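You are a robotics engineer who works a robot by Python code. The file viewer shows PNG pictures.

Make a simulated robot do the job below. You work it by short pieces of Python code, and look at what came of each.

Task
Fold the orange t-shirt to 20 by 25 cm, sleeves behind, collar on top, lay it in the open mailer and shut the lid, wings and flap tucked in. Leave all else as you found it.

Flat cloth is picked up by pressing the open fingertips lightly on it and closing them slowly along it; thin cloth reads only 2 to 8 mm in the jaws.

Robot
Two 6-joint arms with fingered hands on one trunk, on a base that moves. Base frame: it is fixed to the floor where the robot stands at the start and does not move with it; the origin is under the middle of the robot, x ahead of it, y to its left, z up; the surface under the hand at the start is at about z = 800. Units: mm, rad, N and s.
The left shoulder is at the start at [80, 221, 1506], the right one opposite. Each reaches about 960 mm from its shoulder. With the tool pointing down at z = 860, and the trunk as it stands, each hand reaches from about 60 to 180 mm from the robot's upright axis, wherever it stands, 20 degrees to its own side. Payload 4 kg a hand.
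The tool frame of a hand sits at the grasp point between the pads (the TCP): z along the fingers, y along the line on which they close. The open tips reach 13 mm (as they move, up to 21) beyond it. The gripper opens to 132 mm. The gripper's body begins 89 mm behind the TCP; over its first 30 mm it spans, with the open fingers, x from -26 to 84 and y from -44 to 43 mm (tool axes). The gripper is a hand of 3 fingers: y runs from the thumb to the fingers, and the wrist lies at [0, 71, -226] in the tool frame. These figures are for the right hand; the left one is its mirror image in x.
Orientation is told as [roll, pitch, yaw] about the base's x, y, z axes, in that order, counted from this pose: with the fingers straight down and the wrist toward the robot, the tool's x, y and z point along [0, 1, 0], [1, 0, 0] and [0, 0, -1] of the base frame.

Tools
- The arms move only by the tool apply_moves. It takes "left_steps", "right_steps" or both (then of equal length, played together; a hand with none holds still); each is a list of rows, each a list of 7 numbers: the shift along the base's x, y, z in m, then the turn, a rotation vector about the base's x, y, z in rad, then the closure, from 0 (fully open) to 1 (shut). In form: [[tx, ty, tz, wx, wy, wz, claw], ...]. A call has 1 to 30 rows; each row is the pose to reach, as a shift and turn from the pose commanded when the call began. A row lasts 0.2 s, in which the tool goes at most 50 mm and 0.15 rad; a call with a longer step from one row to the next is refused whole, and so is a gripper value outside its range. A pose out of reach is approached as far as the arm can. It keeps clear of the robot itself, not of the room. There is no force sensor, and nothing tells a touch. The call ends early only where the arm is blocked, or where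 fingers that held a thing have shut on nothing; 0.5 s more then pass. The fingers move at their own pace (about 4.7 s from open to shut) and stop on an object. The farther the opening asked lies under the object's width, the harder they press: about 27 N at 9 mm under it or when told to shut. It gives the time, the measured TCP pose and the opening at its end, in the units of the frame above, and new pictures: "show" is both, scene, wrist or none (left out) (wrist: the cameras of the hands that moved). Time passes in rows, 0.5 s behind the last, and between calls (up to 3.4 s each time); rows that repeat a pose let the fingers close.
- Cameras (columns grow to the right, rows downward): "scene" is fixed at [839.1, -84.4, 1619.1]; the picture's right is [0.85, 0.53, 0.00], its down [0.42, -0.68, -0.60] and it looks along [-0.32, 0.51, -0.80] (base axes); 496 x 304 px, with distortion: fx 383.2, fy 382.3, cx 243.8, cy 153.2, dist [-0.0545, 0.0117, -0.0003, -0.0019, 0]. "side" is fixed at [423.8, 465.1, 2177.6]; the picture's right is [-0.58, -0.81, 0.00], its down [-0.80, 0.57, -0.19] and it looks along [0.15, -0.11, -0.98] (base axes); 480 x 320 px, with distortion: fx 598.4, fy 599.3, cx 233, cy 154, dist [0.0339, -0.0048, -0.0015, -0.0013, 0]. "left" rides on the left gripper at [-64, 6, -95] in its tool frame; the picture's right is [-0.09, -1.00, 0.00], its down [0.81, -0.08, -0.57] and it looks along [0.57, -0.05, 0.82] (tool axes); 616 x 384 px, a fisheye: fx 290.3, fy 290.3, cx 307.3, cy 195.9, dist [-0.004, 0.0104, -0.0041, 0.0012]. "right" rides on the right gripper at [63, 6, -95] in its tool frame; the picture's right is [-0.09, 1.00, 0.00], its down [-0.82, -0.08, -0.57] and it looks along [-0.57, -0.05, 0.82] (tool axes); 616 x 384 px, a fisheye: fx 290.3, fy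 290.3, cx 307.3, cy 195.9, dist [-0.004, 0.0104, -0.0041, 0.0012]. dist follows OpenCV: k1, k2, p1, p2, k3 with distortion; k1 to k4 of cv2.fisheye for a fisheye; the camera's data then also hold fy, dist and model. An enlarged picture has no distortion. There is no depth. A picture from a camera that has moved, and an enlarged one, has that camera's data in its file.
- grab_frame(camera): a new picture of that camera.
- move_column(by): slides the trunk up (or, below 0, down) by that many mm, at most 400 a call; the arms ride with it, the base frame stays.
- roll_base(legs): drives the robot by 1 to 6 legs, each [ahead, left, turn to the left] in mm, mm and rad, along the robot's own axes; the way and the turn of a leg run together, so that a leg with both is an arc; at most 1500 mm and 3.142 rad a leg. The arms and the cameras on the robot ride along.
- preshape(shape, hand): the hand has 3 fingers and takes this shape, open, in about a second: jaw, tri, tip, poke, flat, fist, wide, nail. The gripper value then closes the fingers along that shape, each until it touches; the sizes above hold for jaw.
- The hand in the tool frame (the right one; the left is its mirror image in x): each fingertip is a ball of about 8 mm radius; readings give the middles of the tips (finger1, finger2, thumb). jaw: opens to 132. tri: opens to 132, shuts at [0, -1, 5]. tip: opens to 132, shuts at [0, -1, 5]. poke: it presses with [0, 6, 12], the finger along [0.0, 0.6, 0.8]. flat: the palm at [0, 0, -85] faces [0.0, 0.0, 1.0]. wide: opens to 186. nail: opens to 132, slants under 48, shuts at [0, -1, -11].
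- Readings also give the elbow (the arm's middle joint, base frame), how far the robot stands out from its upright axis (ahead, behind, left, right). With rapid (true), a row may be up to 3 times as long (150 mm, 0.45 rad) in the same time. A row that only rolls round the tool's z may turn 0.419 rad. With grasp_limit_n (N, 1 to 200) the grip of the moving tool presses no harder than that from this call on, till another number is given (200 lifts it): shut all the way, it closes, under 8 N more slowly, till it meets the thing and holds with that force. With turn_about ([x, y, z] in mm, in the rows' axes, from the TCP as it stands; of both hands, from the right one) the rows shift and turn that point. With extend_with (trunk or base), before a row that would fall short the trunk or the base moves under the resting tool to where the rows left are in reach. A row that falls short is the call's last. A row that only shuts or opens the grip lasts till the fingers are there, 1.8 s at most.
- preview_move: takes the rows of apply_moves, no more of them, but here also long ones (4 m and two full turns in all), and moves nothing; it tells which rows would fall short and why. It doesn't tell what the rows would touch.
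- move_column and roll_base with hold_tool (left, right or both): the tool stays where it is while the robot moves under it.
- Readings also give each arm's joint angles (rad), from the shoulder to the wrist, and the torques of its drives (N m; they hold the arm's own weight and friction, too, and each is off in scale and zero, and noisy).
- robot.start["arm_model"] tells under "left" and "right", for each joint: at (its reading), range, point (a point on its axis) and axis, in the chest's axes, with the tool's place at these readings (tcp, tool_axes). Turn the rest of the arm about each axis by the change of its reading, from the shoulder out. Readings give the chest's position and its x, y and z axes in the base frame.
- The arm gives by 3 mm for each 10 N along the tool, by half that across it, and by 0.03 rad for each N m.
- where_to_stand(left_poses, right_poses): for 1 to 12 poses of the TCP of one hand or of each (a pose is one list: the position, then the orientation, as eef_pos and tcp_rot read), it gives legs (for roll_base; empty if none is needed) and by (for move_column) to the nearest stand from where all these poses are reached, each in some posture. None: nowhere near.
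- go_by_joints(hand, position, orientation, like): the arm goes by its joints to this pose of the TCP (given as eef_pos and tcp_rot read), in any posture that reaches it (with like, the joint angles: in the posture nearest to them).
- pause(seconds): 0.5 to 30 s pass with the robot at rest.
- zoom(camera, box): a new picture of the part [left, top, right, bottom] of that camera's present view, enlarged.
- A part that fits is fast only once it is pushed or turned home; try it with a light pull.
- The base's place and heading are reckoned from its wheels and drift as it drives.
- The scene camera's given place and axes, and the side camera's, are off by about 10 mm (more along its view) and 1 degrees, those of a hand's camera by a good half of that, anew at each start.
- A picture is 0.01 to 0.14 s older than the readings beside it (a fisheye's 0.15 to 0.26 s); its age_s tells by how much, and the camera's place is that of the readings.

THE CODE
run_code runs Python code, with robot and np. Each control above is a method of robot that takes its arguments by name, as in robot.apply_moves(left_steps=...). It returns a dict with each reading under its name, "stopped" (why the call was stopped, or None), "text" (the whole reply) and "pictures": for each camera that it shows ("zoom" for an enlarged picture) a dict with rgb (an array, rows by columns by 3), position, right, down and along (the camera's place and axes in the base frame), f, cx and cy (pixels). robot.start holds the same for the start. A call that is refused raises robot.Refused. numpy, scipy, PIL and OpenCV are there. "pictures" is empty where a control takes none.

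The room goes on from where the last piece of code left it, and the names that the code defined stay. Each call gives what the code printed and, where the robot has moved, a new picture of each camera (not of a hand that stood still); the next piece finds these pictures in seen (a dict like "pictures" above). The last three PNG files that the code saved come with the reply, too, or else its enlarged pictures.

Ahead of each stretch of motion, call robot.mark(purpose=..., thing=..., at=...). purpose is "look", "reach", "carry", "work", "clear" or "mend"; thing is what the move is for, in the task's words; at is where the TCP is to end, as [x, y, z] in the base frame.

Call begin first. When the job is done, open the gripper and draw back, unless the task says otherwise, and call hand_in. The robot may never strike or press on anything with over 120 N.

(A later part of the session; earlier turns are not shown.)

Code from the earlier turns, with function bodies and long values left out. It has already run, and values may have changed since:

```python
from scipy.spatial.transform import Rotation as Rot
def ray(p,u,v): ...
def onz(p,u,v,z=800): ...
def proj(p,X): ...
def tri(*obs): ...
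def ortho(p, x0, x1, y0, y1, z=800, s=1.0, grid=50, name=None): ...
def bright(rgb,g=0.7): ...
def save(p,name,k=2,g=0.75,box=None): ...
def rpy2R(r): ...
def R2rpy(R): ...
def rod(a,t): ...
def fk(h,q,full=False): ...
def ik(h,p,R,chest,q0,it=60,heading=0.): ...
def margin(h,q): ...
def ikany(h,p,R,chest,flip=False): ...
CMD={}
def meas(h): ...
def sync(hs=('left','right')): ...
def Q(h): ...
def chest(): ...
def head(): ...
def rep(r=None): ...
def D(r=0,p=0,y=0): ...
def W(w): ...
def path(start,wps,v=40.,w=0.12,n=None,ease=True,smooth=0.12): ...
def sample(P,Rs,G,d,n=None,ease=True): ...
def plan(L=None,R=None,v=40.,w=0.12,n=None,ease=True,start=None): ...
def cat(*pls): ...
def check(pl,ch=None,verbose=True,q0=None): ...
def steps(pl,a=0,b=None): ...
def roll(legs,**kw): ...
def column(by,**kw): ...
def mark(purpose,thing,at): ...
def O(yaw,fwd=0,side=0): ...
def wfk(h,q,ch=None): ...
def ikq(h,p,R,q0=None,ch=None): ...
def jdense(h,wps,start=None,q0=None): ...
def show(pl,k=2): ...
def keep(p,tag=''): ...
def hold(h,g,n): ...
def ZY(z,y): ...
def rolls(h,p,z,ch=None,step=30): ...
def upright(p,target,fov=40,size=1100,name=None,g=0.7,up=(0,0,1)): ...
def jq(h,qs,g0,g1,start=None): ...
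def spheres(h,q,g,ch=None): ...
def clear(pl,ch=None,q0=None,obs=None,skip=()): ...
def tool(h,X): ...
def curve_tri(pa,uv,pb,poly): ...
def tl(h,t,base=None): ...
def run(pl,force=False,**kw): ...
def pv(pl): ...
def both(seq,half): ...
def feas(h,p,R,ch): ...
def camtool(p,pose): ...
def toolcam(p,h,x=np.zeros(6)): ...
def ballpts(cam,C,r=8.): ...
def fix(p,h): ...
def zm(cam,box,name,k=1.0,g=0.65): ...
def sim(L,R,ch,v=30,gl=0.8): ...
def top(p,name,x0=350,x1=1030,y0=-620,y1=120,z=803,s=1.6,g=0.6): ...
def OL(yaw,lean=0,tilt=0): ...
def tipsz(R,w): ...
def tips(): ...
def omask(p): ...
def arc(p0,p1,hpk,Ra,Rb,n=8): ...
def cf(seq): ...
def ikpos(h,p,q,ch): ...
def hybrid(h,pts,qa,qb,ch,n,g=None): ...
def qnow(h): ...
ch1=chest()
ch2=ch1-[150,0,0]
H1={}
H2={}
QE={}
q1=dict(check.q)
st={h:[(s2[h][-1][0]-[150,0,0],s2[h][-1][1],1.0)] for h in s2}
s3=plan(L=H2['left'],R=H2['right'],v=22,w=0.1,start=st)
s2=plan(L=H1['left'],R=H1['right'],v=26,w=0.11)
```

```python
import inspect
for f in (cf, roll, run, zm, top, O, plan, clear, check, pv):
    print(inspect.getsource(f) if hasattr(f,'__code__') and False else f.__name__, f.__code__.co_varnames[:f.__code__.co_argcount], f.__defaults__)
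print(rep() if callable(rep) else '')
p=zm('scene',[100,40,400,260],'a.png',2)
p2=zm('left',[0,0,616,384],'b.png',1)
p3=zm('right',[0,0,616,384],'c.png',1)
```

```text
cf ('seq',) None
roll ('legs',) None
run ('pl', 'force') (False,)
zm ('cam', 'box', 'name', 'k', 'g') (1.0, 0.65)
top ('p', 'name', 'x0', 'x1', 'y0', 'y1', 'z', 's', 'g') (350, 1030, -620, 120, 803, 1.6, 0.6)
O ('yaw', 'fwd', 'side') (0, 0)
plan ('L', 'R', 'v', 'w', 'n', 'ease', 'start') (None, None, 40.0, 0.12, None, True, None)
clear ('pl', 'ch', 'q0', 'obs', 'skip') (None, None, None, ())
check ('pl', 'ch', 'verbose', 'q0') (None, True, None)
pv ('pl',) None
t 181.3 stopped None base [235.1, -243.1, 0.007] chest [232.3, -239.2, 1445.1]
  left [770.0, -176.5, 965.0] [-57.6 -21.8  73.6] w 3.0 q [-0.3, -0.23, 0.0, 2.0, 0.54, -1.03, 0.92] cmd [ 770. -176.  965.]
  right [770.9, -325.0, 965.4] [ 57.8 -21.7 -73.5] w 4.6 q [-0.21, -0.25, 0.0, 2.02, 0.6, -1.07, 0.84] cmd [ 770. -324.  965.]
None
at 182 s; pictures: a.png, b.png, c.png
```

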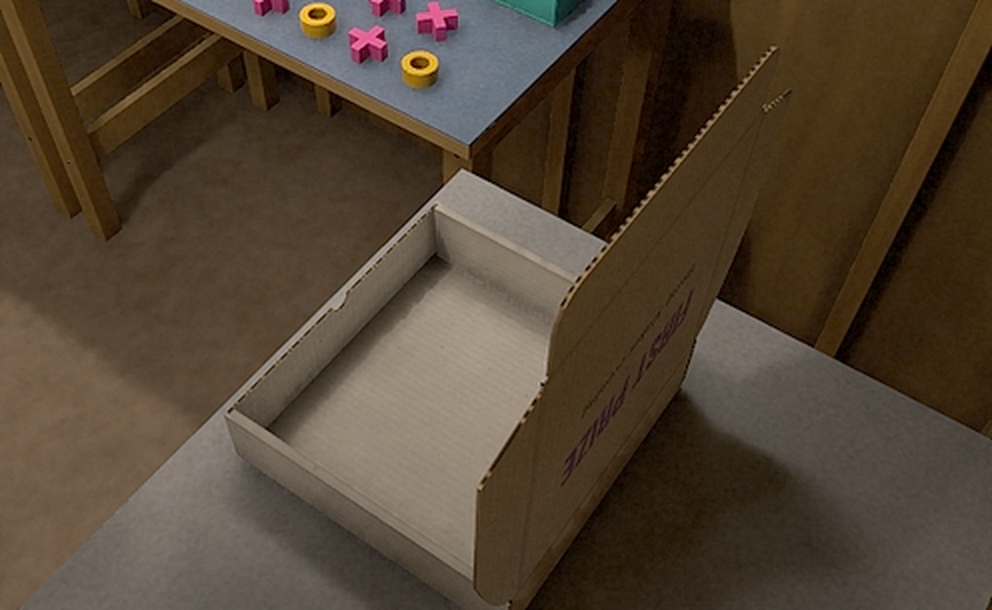

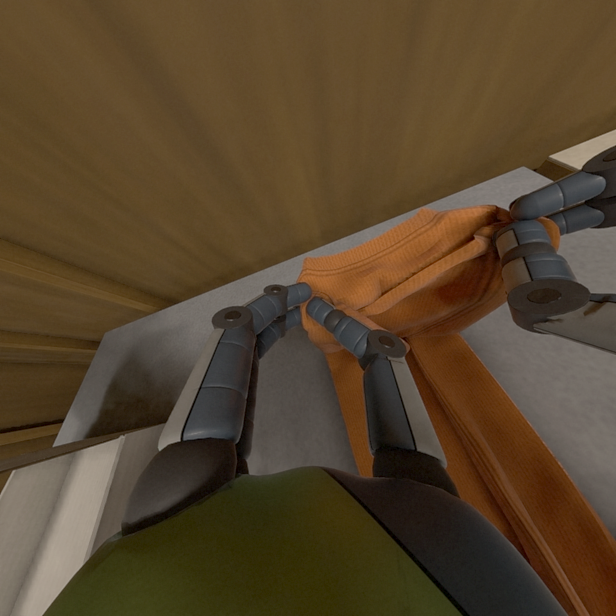

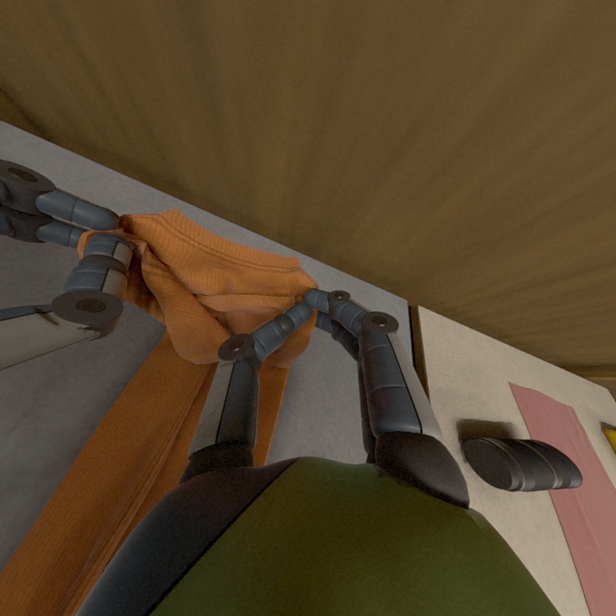

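```python
r=robot.grab_frame(camera='scene'); save(bright(r['pictures']['scene']['rgb']) if callable(bright) else r['pictures']['scene']['rgb'],'s0.png') if False else None
from PIL import Image
def sv(a,name,k=2,g=0.65):
    a=(255*(np.asarray(a)/255.)**g).astype(np.uint8)
    im=Image.fromarray(a); im=im.resize((int(im.width*k),int(im.height*k)),Image.BICUBIC); im.save(name)
sv(r['pictures']['scene']['rgb'],'s0.png')
r=robot.grab_frame(camera='side'); sv(r['pictures']['side']['rgb'],'s1.png')
import inspect
print(O(58,60,-6), O(-58,60,6))
```

```text
[[-0.4  0.3  0.9]
 [ 0.5  0.9 -0.1]
 [-0.8  0.4 -0.5]] [[ 0.4  0.3  0.9]
 [ 0.5 -0.9  0.1]
 [ 0.8  0.4 -0.5]]
at 182 s; pictures: s0.png, s1.png
```

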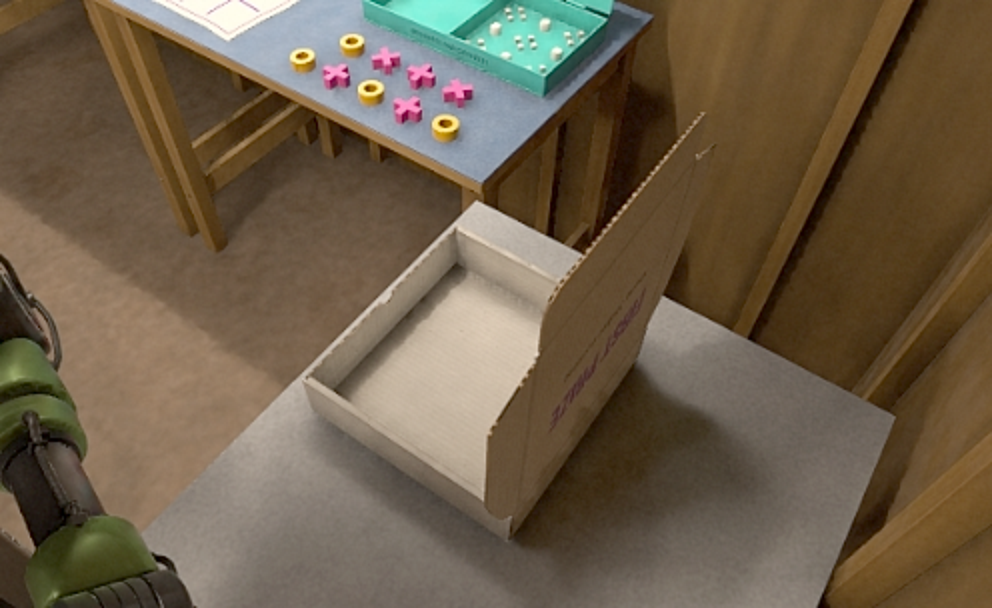

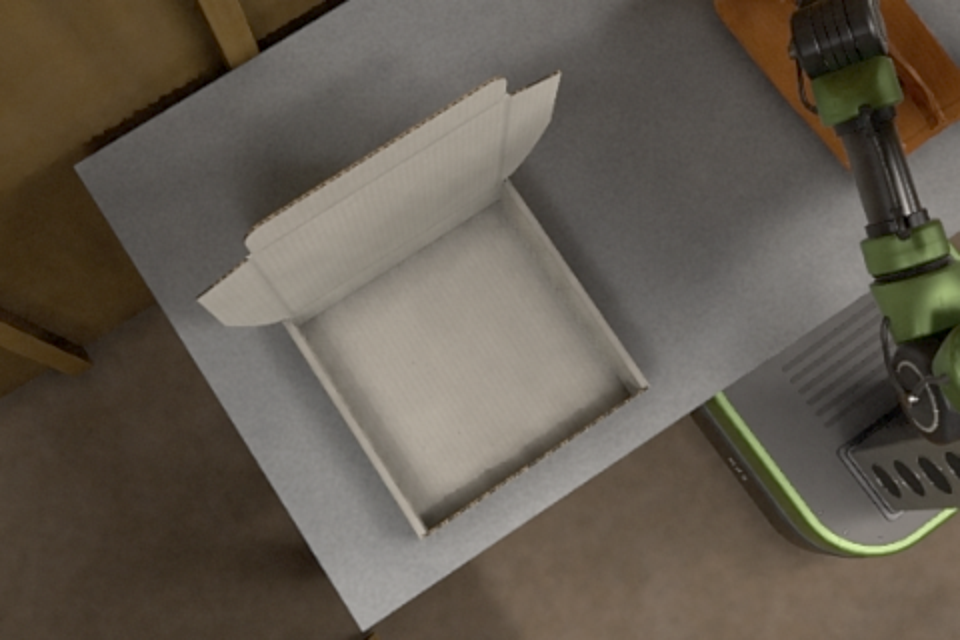

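```python
ch0=chest()
for dx in (-150,-200,-250):
  for dz in (0,-80):
    for yaw,f1,f2,s in ((55,68,72,6),(55,75,85,6),(55,80,95,6),(60,85,105,6),(45,80,95,6),(70,80,95,6)):
        ch=ch0+np.array([dx,0,dz])
        st={h:[(CMD[h][0]+np.array([dx,0,dz*0]),CMD[h][1],1.0)] for h in CMD}
        L,R=cf([(560,935,-177,-326,yaw,f1,s),(515,890,-178,-327,yaw,(f1+f2)/2,s),(497,858,-178,-327,yaw,f2,s)])
        pl=plan(L=L,R=R,start=st)
        print(dx,dz,yaw,f2,end=' ')
        ok=check(pl,ch=ch,verbose=False)
        print(ok,{h:np.round(check.q[h],2).tolist() for h in check.q})
```

```text
-150 0 55 72 True {'left': [-0.59, -0.51, 1.77, 0.55, -0.3, 0.76], 'right': [-0.45, -0.55, 1.79, 0.81, -0.36, 0.45]}
-150 0 55 85 True {'left': [-0.69, -0.48, 1.6, 0.23, 0.07, 1.0], 'right': [-0.54, -0.52, 1.62, 2.24, -0.13, -1.06]}
-150 0 55 95 False {'left': [-0.74, -0.42, 1.43, 0.36, 0.34, 0.81], 'right': [-0.61, -0.46, 1.43, 2.86, -0.35, -2.04]}
-150 0 60 105 False {'left': [-0.78, -0.32, 1.1, 2.86, -0.75, -2.23], 'right': [-0.62, -0.37, 1.19, 2.86, -0.69, -2.08]}
-150 0 45 95 False {'left': [-0.8, -0.43, 1.46, -2.24, -0.29, 3.0], 'right': [-0.65, -0.47, 1.49, 0.44, 0.23, 0.57]}
-150 0 70 95 False {'left': [-0.72, -0.4, 1.32, 2.86, -0.56, -1.88], 'right': [-0.55, -0.44, 1.37, 2.86, -0.56, -1.64]}
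-150 -80 55 72 True {'left': [-0.59, -0.58, 2.05, 0.33, -0.49, 1.0], 'right': [-0.45, -0.62, 2.07, 0.53, -0.53, 0.75]}
-150 -80 55 85 True {'left': [-0.69, -0.58, 1.9, -0.1, -0.14, 1.33], 'right': [-0.54, -0.62, 1.92, 0.68, -0.16, 0.51]}
-150 -80 55 95 True {'left': [-0.74, -0.54, 1.76, 0.87, 0.15, 0.28], 'right': [-0.6, -0.58, 1.78, -0.03, 0.12, 1.14]}
-150 -80 60 105 False {'left': [-0.74, -0.48, 1.58, 0.32, 0.43, 0.81], 'right': [-0.62, -0.52, 1.58, 2.86, -0.45, -2.1]}
-150 -80 45 95 True {'left': [-0.77, -0.54, 1.8, -1.4, -0.21, 2.44], 'right': [-0.65, -0.59, 1.82, -1.48, -0.1, 2.48]}
-150 -80 70 95 False {'left': [-0.73, -0.53, 1.67, 2.86, -0.34, -1.95], 'right': [-0.55, -0.57, 1.72, 2.81, -0.34, -1.51]}
-200 0 55 72 True {'left': [-0.46, -0.41, 1.71, 0.72, -0.41, 0.54], 'right': [-0.33, -0.44, 1.73, 0.86, -0.47, 0.36]}
-200 0 55 85 True {'left': [-0.52, -0.38, 1.54, 1.74, -0.14, -0.57], 'right': [-0.4, -0.42, 1.56, 1.67, -0.24, -0.55]}
-200 0 55 95 False {'left': [-0.56, -0.33, 1.37, 2.86, -0.29, -1.85], 'right': [-0.43, -0.37, 1.39, 2.62, -0.33, -1.57]}
-200 0 60 105 False {'left': [-0.57, -0.24, 1.11, 2.86, -0.64, -2.0], 'right': [-0.44, -0.27, 1.15, 2.86, -0.65, -1.85]}
-200 0 45 95 True {'left': [-0.59, -0.34, 1.41, 0.21, 0.16, 0.77], 'right': [-0.47, -0.38, 1.44, 2.75, -0.18, -1.82]}
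-200 0 70 95 True {'left': [-0.53, -0.31, 1.29, 2.84, -0.52, -1.56], 'right': [-0.4, -0.34, 1.31, 2.63, -0.56, -1.4]}
-200 -80 55 72 True {'left': [-0.45, -0.46, 1.99, 0.49, -0.59, 0.8], 'right': [-0.33, -0.49, 2.01, 0.62, -0.64, 0.64]}
-200 -80 55 85 True {'left': [-0.52, -0.47, 1.85, 0.61, -0.24, 0.57], 'right': [-0.4, -0.5, 1.87, 0.9, -0.31, 0.25]}
-200 -80 55 95 True {'left': [-0.56, -0.44, 1.71, 2.36, -0.08, -1.25], 'right': [-0.43, -0.48, 1.73, 1.95, -0.18, -0.88]}
-200 -80 60 105 False {'left': [-0.56, -0.38, 1.52, 2.86, -0.38, -1.94], 'right': [-0.44, -0.42, 1.55, 2.74, -0.41, -1.7]}
-200 -80 45 95 True {'left': [-0.59, -0.45, 1.74, -0.42, -0.08, 1.4], 'right': [-0.47, -0.48, 1.77, 0.84, -0.09, 0.1]}
-200 -80 70 95 True {'left': [-0.52, -0.43, 1.65, 2.62, -0.3, -1.32], 'right': [-0.4, -0.46, 1.67, 2.35, -0.38, -1.09]}
-250 0 55 72 True {'left': [-0.37, -0.29, 1.63, 0.78, -0.49, 0.45], 'right': [-0.27, -0.32, 1.65, 0.87, -0.55, 0.33]}
-250 0 55 85 True {'left': [-0.42, -0.28, 1.46, 1.51, -0.23, -0.38], 'right': [-0.31, -0.31, 1.49, 1.51, -0.32, -0.41]}
-250 0 55 95 True {'left': [-0.45, -0.23, 1.29, 2.56, -0.31, -1.51], 'right': [-0.34, -0.26, 1.32, 2.34, -0.36, -1.32]}
-250 0 60 105 False {'left': [-0.45, -0.13, 1.03, 2.86, -0.63, -1.84], 'right': [-0.34, -0.16, 1.06, 2.72, -0.66, -1.73]}
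-250 0 45 95 True {'left': [-0.47, -0.24, 1.34, 2.59, -0.15, -1.66], 'right': [-0.37, -0.27, 1.36, 2.23, -0.21, -1.33]}
-250 0 70 95 True {'left': [-0.42, -0.2, 1.2, 2.62, -0.53, -1.38], 'right': [-0.31, -0.23, 1.23, 2.46, -0.58, -1.25]}
-250 -80 55 72 True {'left': [-0.37, -0.34, 1.9, 0.56, -0.67, 0.71], 'right': [-0.27, -0.37, 1.92, 0.65, -0.72, 0.59]}
-250 -80 55 85 True {'left': [-0.42, -0.36, 1.77, 0.78, -0.34, 0.38], 'right': [-0.31, -0.39, 1.8, 0.93, -0.4, 0.2]}
-250 -80 55 95 True {'left': [-0.45, -0.34, 1.64, 1.67, -0.17, -0.59], 'right': [-0.34, -0.37, 1.66, 1.64, -0.26, -0.59]}
-250 -80 60 105 True {'left': [-0.45, -0.28, 1.45, 2.7, -0.38, -1.64], 'right': [-0.34, -0.31, 1.48, 2.49, -0.43, -1.46]}
-250 -80 45 95 True {'left': [-0.47, -0.34, 1.67, 0.63, -0.13, 0.31], 'right': [-0.37, -0.37, 1.7, 1.0, -0.2, -0.09]}
-250 -80 70 95 True {'left': [-0.42, -0.32, 1.57, 2.28, -0.34, -1.0], 'right': [-0.31, -0.35, 1.6, 2.12, -0.42, -0.87]}
at 182 s; pictures: none, as the robot has not moved
```

```python
mark('work','orange t-shirt: collar half over the hem half',[497,-178,862])
r=roll([[-200,0,0]])
p2=zm('left',[0,0,616,384],'b.png',1.5)
p3=zm('right',[0,0,616,384],'c.png',1.5)
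```

```text
t 184.2 stopped None base [36.7, -236.9, 0.008] chest [38.3, -238.9, 1445.0]
  left [574.6, -175.4, 963.7] [-57.6 -21.7  73.7] w 3.0 q [-0.29, -0.23, 0.0, 2.0, 0.54, -1.03, 0.92] cmd [ 574.6 -175.4  963.7]
  right [575.7, -324.0, 963.8] [ 57.8 -21.7 -73.4] w 4.6 q [-0.21, -0.25, 0.0, 2.02, 0.6, -1.07, 0.84] cmd [ 575.7 -324.   963.8]
at 185 s; pictures: scene, right, left, side, b.png, c.png
```

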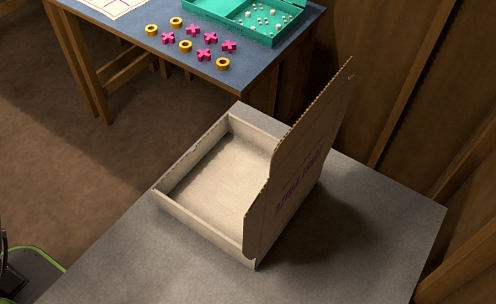

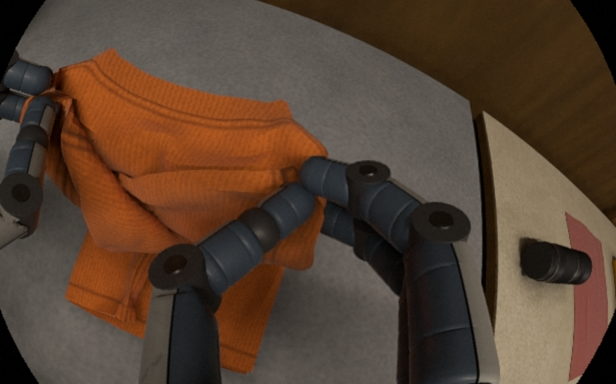

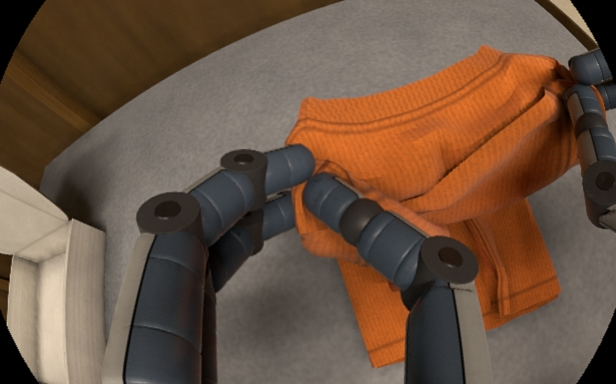

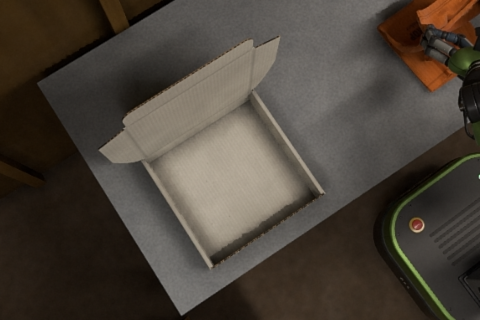

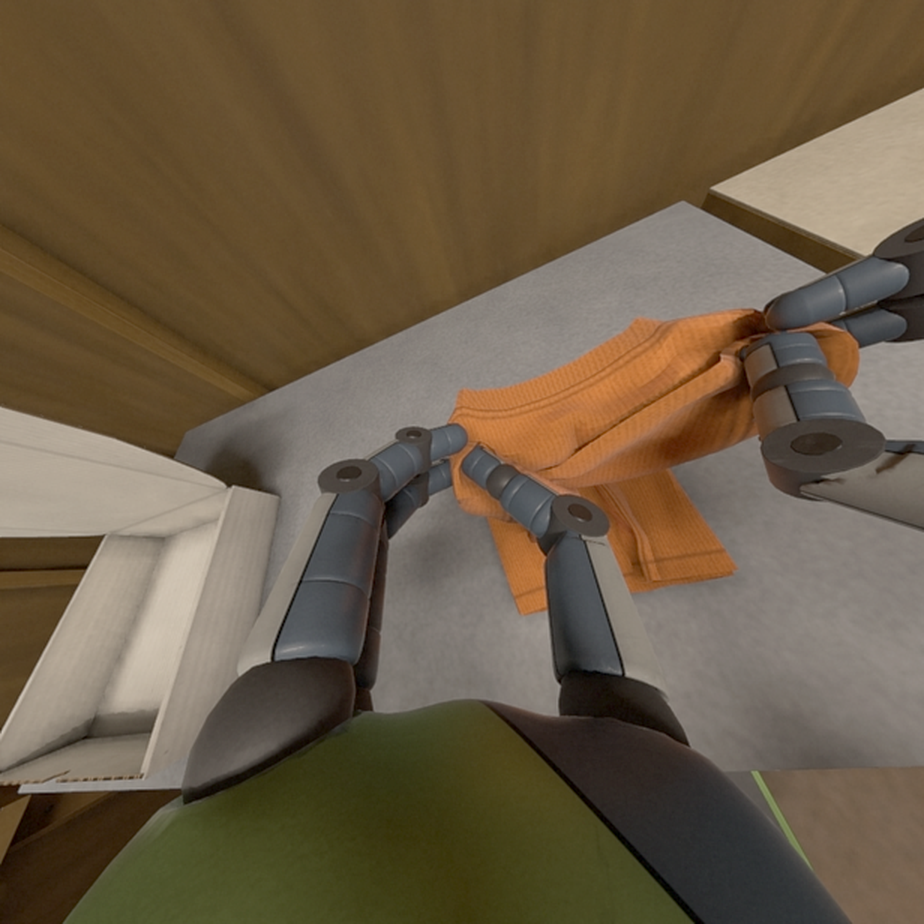

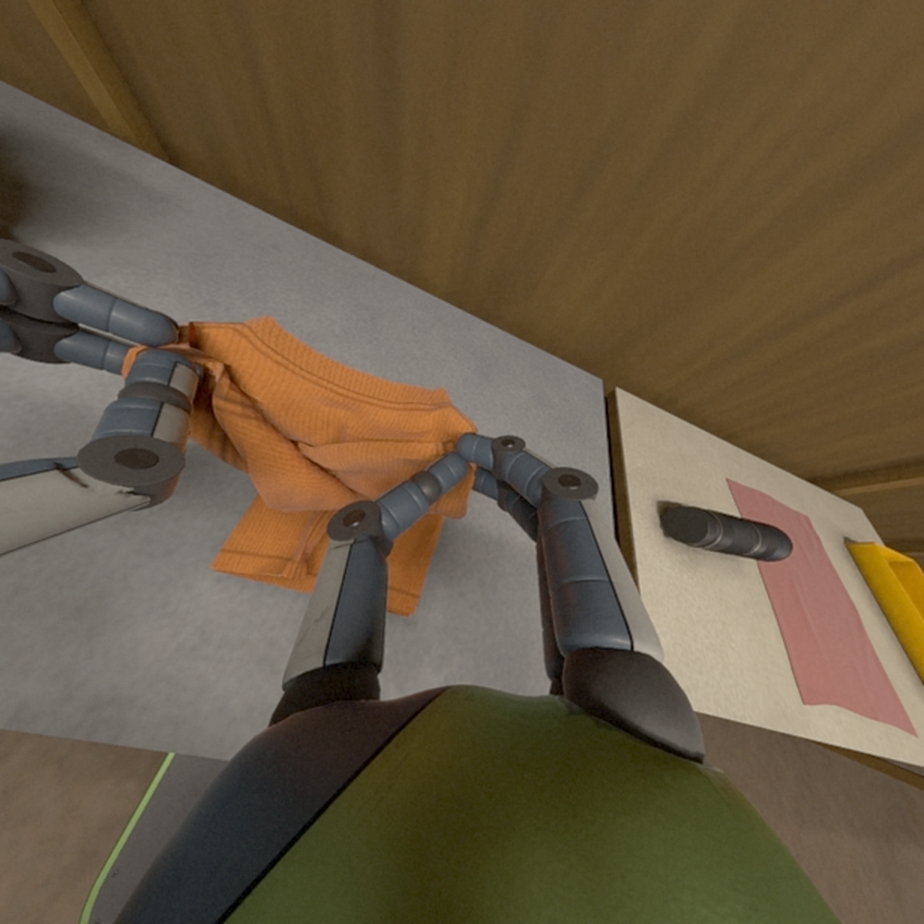

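```python
print('hem L', onz(p2,522/1.5,613/1.5,806), 'hem R', onz(p2,737/1.5,572/1.5,806))
print('hem L', onz(p3,212/1.5,570/1.5,806), 'hem R', onz(p3,412/1.5,614/1.5,806))
ps=zm('side',[370,0,480,100],'a.png',1)
print({k:ps[k] for k in ps if k!='rgb'}, ps['rgb'].shape)
```

```text
hem L [ 472.4 -163.6  806. ] hem R [ 470.5 -346.6  806. ]
hem L [ 475.9 -164.5  806. ] hem R [ 475.5 -344.7  806. ]
{'position': array([ 423.8,  465.1, 2177.6]), 'right': array([-0.6, -0.8,  0. ]), 'down': array([-0.8,  0.6, -0.2]), 'along': array([ 0.2, -0.1, -1. ]), 'f': 1925.1, 'cx': -324.8, 'cy': 492.1, 'age_s': 0.047} (320, 480, 3)
at 185 s; pictures: a.png
```

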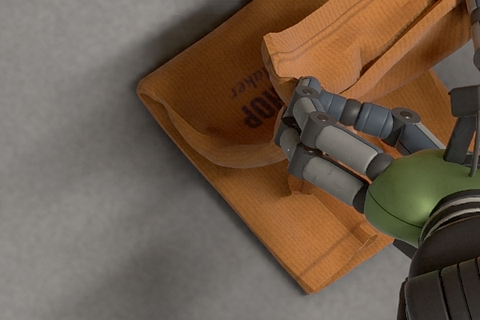

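```python
a=onz(ps,307,294,806); b=onz(ps,137,89,822)
print(a,b,b-a, np.linalg.norm((b-a)[:2]))
print(onz(ps,393,238,812), onz(ps,252,0,822))
print('fingertip check', proj(ps,tips('left')[0]) if False else '')
ps2=zm('side',[385,0,480,75],'a.png',2.2)
```

```text
[ 488.3 -155.8  806. ] [ 685.2 -145.7  822. ] [196.8  10.1  16. ] 197.09944905551242
[ 484.5 -232.2  812. ] [ 690.8 -260.3  822. ]
fingertip check
at 185 s; pictures: a.png
```

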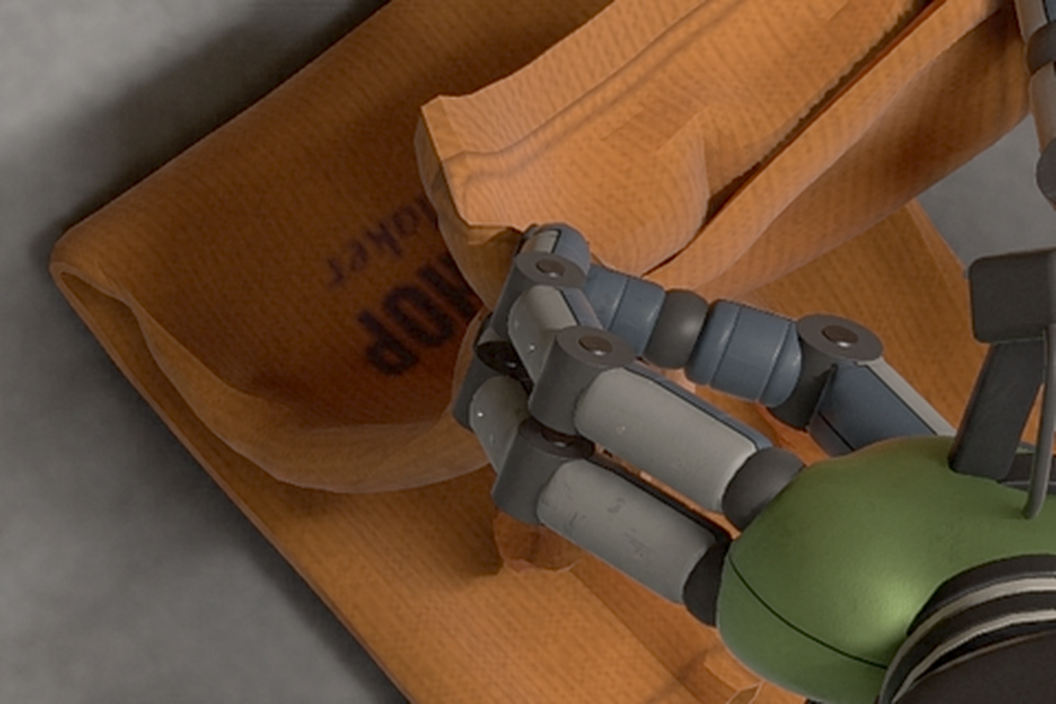

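```python
for yaw,f2,s in ((55,85,6),(58,90,6),(62,90,6),(62,96,6),(66,100,6),(58,90,0),(62,96,0),(62,96,12)):
    L,R=cf([(535,935,-177,-326,(58+yaw)/2,(60+f2)/2,s),(495,895,-178,-328,yaw,f2,s)])
    pl=plan(L=L,R=R)
    print(yaw,f2,s,len(pl['left']));check(pl);
    t=robot.preview_move(**steps(pl,0,len(pl['left'])))['text'];print('   ',t[:200])
clear(pl)
```

```text
55 85 6 6
left 6 rows bad [] min margin 0.58 (0, 2) max dq 0.23 q [-0.55, -0.45, 1.7, 1.01, -0.14, 0.17]
right 6 rows bad [] min margin 0.56 (0, 2) max dq 0.29 q [-0.41, -0.48, 1.72, 1.28, -0.24, -0.14]
    every row is in reach
left fingertips at the last pose, as now bent (base frame): [[497.0, -178.0, 910.0], [497.0, -164.0, 890.0], [494.0, -183.0, 894.0]]
right fingertips at the last pose, as now ben
58 90 6 7
left 7 rows bad [] min margin 0.49 (6, 3) max dq 0.82 q [-0.56, -0.43, 1.62, 2.37, -0.13, -1.19]
right 7 rows bad [] min margin 0.56 (0, 2) max dq 0.56 q [-0.42, -0.46, 1.64, 2.02, -0.23, -0.88]
    left hand would fall short: row 7 (row 7: the arm can't take that pose from this posture; short by 5.0 mm and 0.017 rad; another posture of the arm reaches the last pose; with extend_with the robot lo
62 90 6 7
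left 7 rows bad [] min margin 0.38 (6, 3) max dq 0.88 q [-0.55, -0.42, 1.6, 2.48, -0.19, -1.24]
right 7 rows bad [] min margin 0.56 (0, 2) max dq 0.58 q [-0.41, -0.46, 1.62, 2.15, -0.28, -0.95]
    every row is in reach
left fingertips at the last pose, as now bent (base frame): [[496.0, -176.0, 911.0], [497.0, -165.0, 889.0], [494.0, -183.0, 895.0]]
right fingertips at the last pose, as now ben
62 96 6 8
left 8 rows bad [(7, np.float64(0.028))] min margin 0.00 (7, 3) max dq 1.00 q [-0.57, -0.39, 1.5, 2.86, -0.31, -1.7]
right 8 rows bad [] min margin 0.30 (7, 3) max dq 0.70 q [-0.43, -0.43, 1.52, 2.56, -0.37, -1.42]
    left hand would fall short: row 6, 7, 8 (row 6: the arm can't take that pose from this posture; short by 6.0 mm and 0.035 rad; another posture of the arm reaches the last pose; with extend_with the ro
66 100 6 8
left 8 rows bad [(7, np.float64(0.106))] min margin 0.00 (6, 3) max dq 1.05 q [-0.57, -0.36, 1.4, 2.86, -0.47, -1.76]
right 8 rows bad [] min margin 0.15 (7, 3) max dq 0.76 q [-0.43, -0.4, 1.43, 2.71, -0.51, -1.55]
    left hand would fall short: row 8 (row 8: joint 4 at its end (1 is at the shoulder); short by 6.0 mm and 0.035 rad; another posture of the arm reaches the last pose; with extend_with the robot looks f
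58 90 0 7
left 7 rows bad [] min margin 0.57 (0, 2) max dq 0.97 q [-0.58, -0.43, 1.64, 1.86, -0.05, -0.75]
right 7 rows bad [] min margin 0.56 (0, 2) max dq 0.51 q [-0.44, -0.47, 1.66, 1.71, -0.16, -0.64]
    left hand would fall short: row 7 (row 7: the arm can't take that pose from this posture; short by 5.0 mm and 0.017 rad; another posture of the arm reaches the last pose; with extend_with the robot lo
62 96 0 8
left 8 rows bad [(7, np.float64(0.025))] min margin 0.00 (7, 3) max dq 1.17 q [-0.57, -0.4, 1.53, 2.86, -0.23, -1.78]
right 8 rows bad [] min margin 0.38 (7, 3) max dq 0.72 q [-0.43, -0.44, 1.55, 2.48, -0.29, -1.42]
    left hand would fall short: row 6, 7, 8 (row 6: the arm can't take that pose from this posture; short by 5.0 mm and 0.017 rad; another posture of the arm reaches the last pose; with extend_with the ro
62 96 12 8
left 8 rows bad [(7, np.float64(0.053))] min margin 0.00 (7, 3) max dq 0.90 q [-0.57, -0.38, 1.47, 2.86, -0.39, -1.64]
right 8 rows bad [] min margin 0.23 (7, 3) max dq 0.65 q [-0.43, -0.42, 1.49, 2.63, -0.44, -1.41]
    every row is in reach
left fingertips at the last pose, as now bent (base frame): [[495.0, -174.0, 911.0], [498.0, -166.0, 888.0], [495.0, -184.0, 895.0]]
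right fingertips at the last pose, as now ben
clear {('left', 'table'): (41, 7, 'palm'), ('right', 'table'): (41, 7, 'palm')} arms (48, 7, 'fing', 'fing')
at 185 s; pictures: scene, side
```

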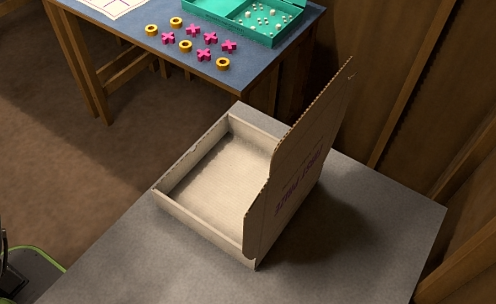

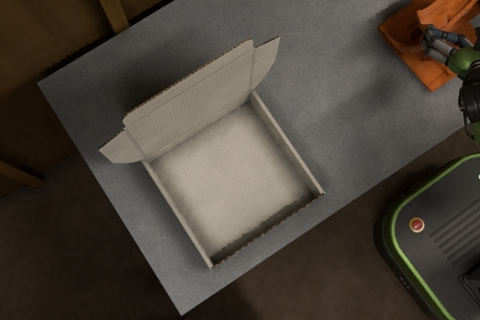

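```python
L,R=cf([(545,920,-176,-327,57,73,6),(502,888,-177,-329,56,85,6)])
pl=plan(L=L,R=R,w=0.09)
check(pl);clear(pl)
r=run(pl)
ps=zm('side',[385,0,480,85],'a.png',2.2)
p2=zm('left',[0,0,616,384],'b.png',1.5)
p3=zm('right',[0,0,616,384],'c.png',1.5)
```

```text
left 7 rows bad [] min margin 0.58 (0, 2) max dq 0.26 q [-0.52, -0.42, 1.66, 1.26, -0.15, -0.07]
right 7 rows bad [] min margin 0.57 (0, 2) max dq 0.29 q [-0.38, -0.46, 1.68, 1.4, -0.26, -0.26]
clear {('left', 'table'): (56, 6, 'palm'), ('right', 'table'): (56, 6, 'palm')} arms (60, 0, 'fing', 'fing')
t 187.5 stopped None base [36.2, -236.9, 0.008] chest [32.9, -238.9, 1445.1]
  left [498.8, -177.4, 889.7] [-84.6 -27.9  86.7] w 3.0 q [-0.52, -0.43, 0.0, 1.67, 1.25, -0.15, -0.07] cmd [ 502. -177.  888.]
  right [498.3, -329.5, 890.0] [ 84.3 -27.8 -86.9] w 4.6 q [-0.38, -0.46, 0.0, 1.7, 1.39, -0.26, -0.24] cmd [ 502. -329.  888.]
at 187 s; pictures: scene, right, left, side, a.png, b.png, c.png
```

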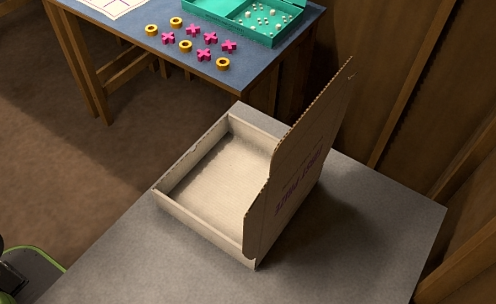

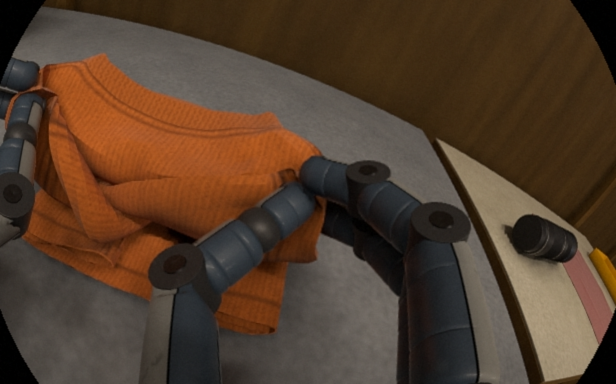

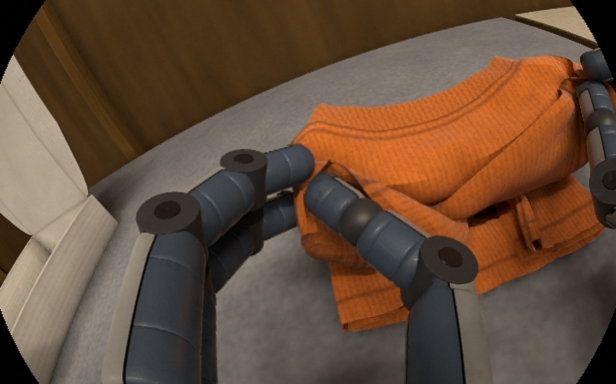

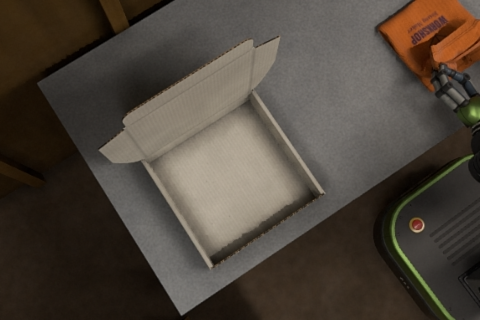

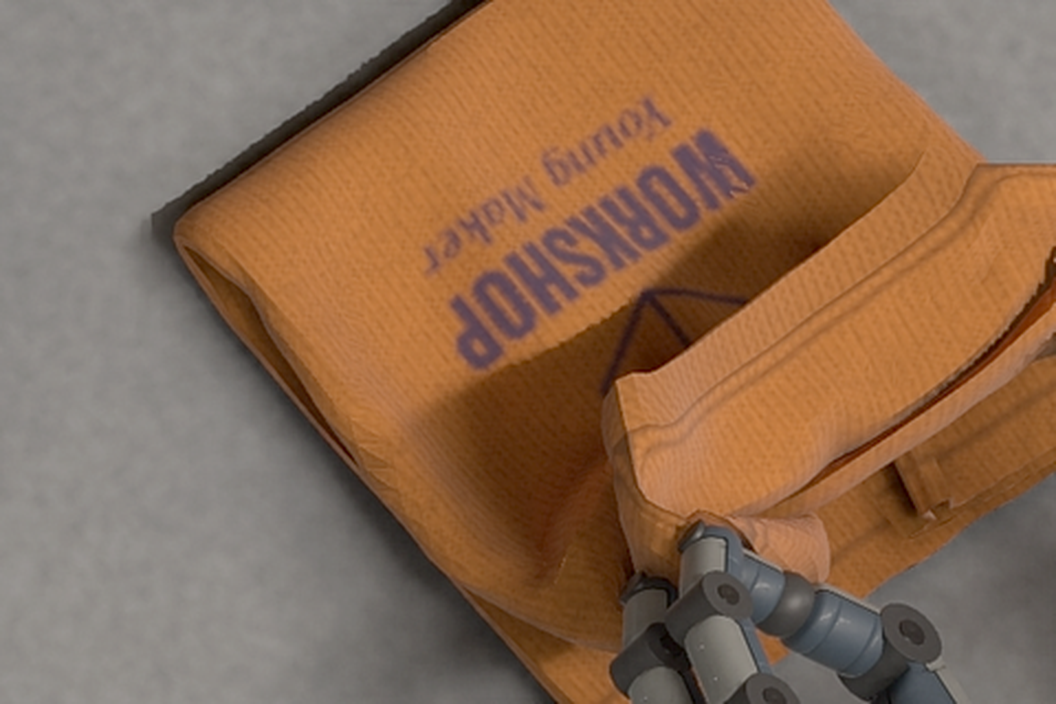

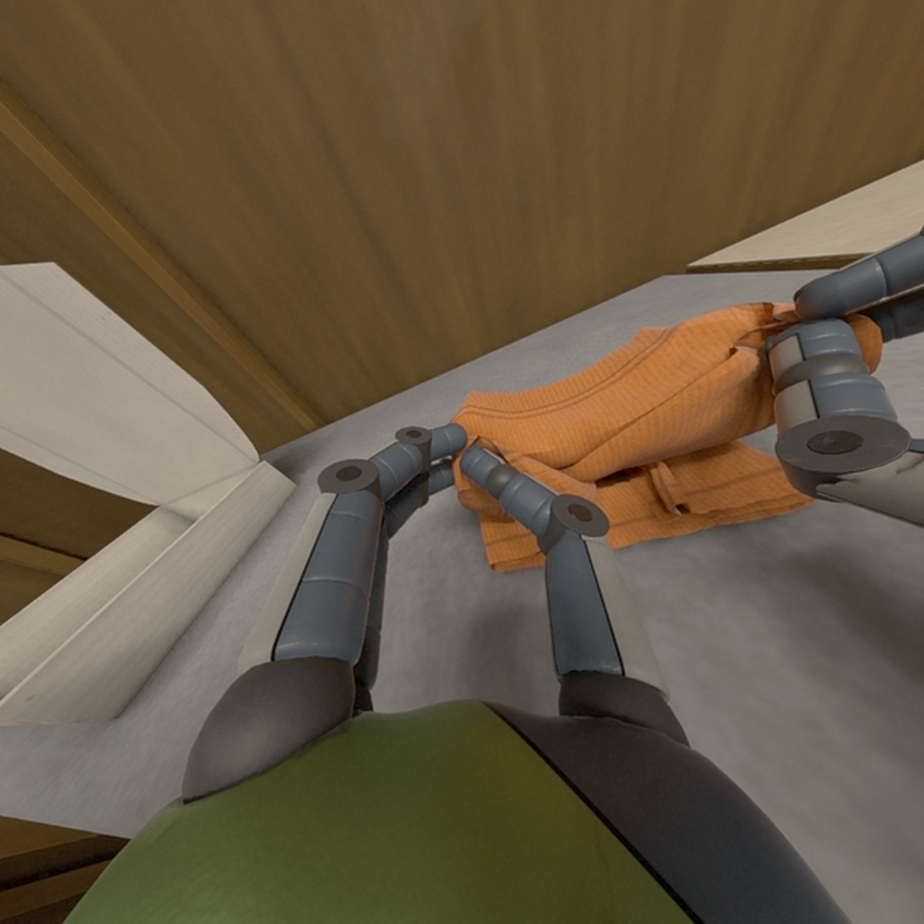

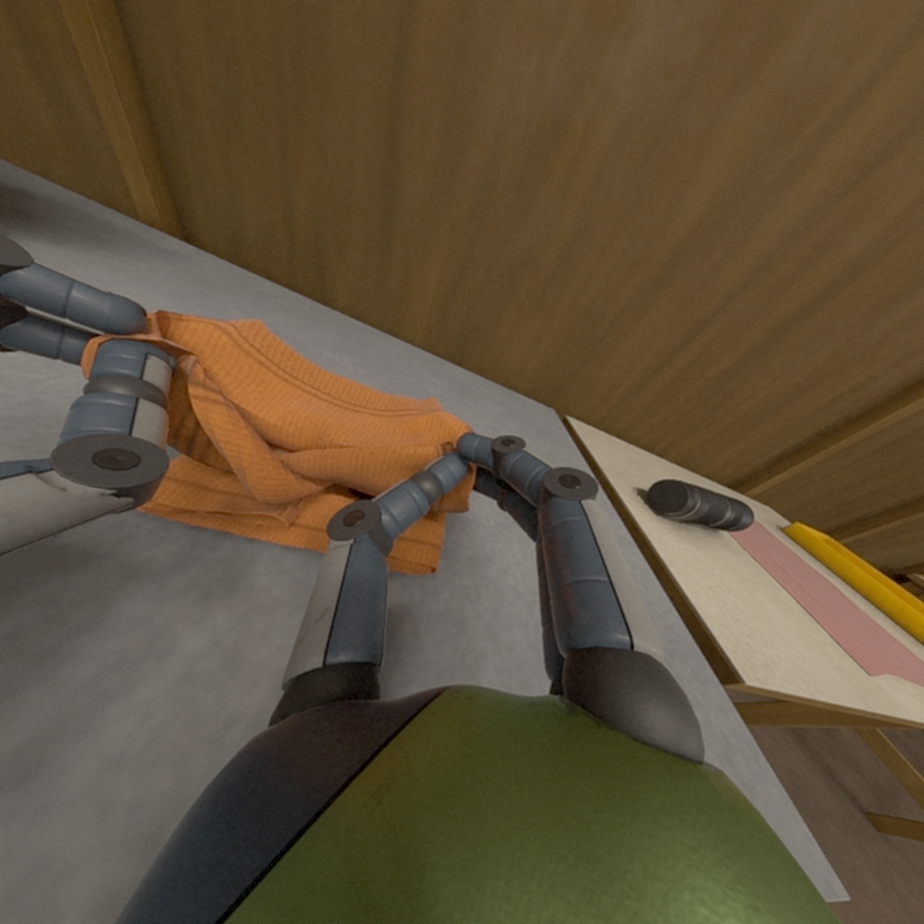

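```python
k=2.2
print('fold L',onz(ps,174/k,235/k,822),'fold mid',onz(ps,490/k,0,822),'right edge',onz(ps,830/k,0,825),onz(ps,975/k,160/k,825))
print('collar L',tri((p2,470/1.5,392/1.5),(p3,262/1.5,319/1.5)))
print('collar R',tri((p2,641/1.5,327/1.5),(p3,436/1.5,398/1.5)))
print('hem L',onz(p2,491/1.5,571/1.5,806),'hem R',onz(p3,436/1.5,573/1.5,806))
print('side collar L ray',onz(ps,617/k,377/k,925),onz(ps,978/k,165/k,925))
```

```text
fold L [ 683.2 -146.   822. ] fold mid [ 686.9 -265.9  822. ] right edge [ 628.8 -344.8  825. ] [ 566.2 -347.3  825. ]
collar L (array([ 561.9, -188.6,  899.1]), [0.5, 0.5])
collar R (array([ 566.1, -304.9,  892.6]), [1.1, 1.1])
hem L [ 477.4 -161.9  806. ] hem R [ 475.2 -345.8  806. ]
side collar L ray [ 563.7 -170.5  925. ] [ 554.1 -287.   925. ]
at 187 s; pictures: none, as the robot has not moved
```

```python
g=W(30)
L,R=cf([(488,884,-177,-329,56,85,6),(476,878,-175,-331,56,84,6),(440,905,-160,-346,58,70,6),(440,950,-150,-356,62,55,6)])
def wg(w,g): return (w[0],w[1],g)
p1=plan(L=[L[0]],R=[R[0]],n=2,ease=False)
p2_=plan(L=[wg(L[1],g)],R=[wg(R[1],g)],n=5,ease=False,start=p1)
p3_=plan(L=[wg(L[2],g),wg(L[3],g)],R=[wg(R[2],g),wg(R[3],g)],v=25,w=0.11,start=p2_)
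pl=cat(p1,p2_,p3_)
check(pl);clear(pl);print(pv(pl))
print([round(x[2],2) for x in pl['left']])
```

```text
left 14 rows bad [] min margin 0.35 (13, 2) max dq 0.34 q [-0.31, -0.57, 2.22, 0.61, -0.96, 0.94]
right 14 rows bad [] min margin 0.33 (13, 2) max dq 0.31 q [-0.15, -0.6, 2.24, 0.7, -1.04, 0.79]
clear {('left', 'table'): (48, 6, 'palm'), ('right', 'table'): (48, 6, 'palm')} arms (52, 6, 'fing', 'fing')
['every row is in reach']
None
[1.0, 1.0, 0.95, 0.91, 0.86, 0.82, 0.77, 0.77, 0.77, 0.77, 0.77, 0.77, 0.77, 0.77]
at 187 s; pictures: scene, side
```

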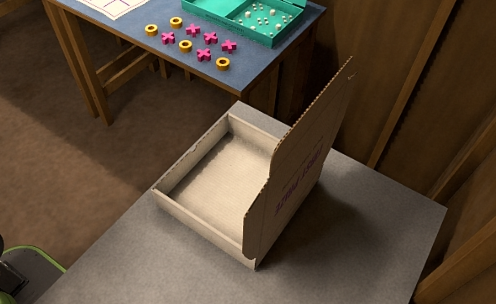

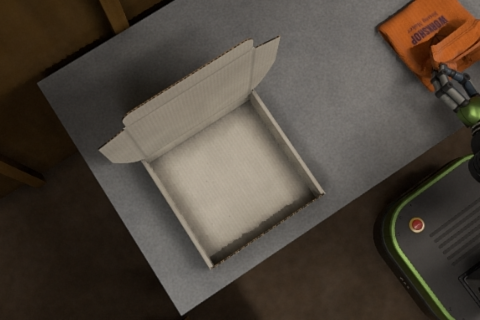

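```python
mark('clear','orange t-shirt: let go of the shoulders',[440,-150,950])
r=run(pl)
ps=zm('side',[375,0,480,100],'a.png',2.2)
p2=zm('left',[0,0,616,384],'b.png',1.5)
p3=zm('right',[0,0,616,384],'c.png',1.5)
```

```text
t 191.6 stopped None base [36.2, -236.9, 0.008] chest [32.4, -238.9, 1445.1]
  left [436.8, -150.2, 951.9] [-53.7 -17.1  73.5] w 29.0 q [-0.33, -0.59, 0.0, 2.23, 0.6, -0.94, 0.95] cmd [ 440. -150.  950.]
  right [436.9, -355.3, 951.8] [ 53.7 -17.1 -73.8] w 29.0 q [-0.16, -0.61, 0.0, 2.25, 0.7, -1.03, 0.79] cmd [ 440. -356.  950.]
at 192 s; pictures: scene, right, left, side, a.png, b.png, c.png
```

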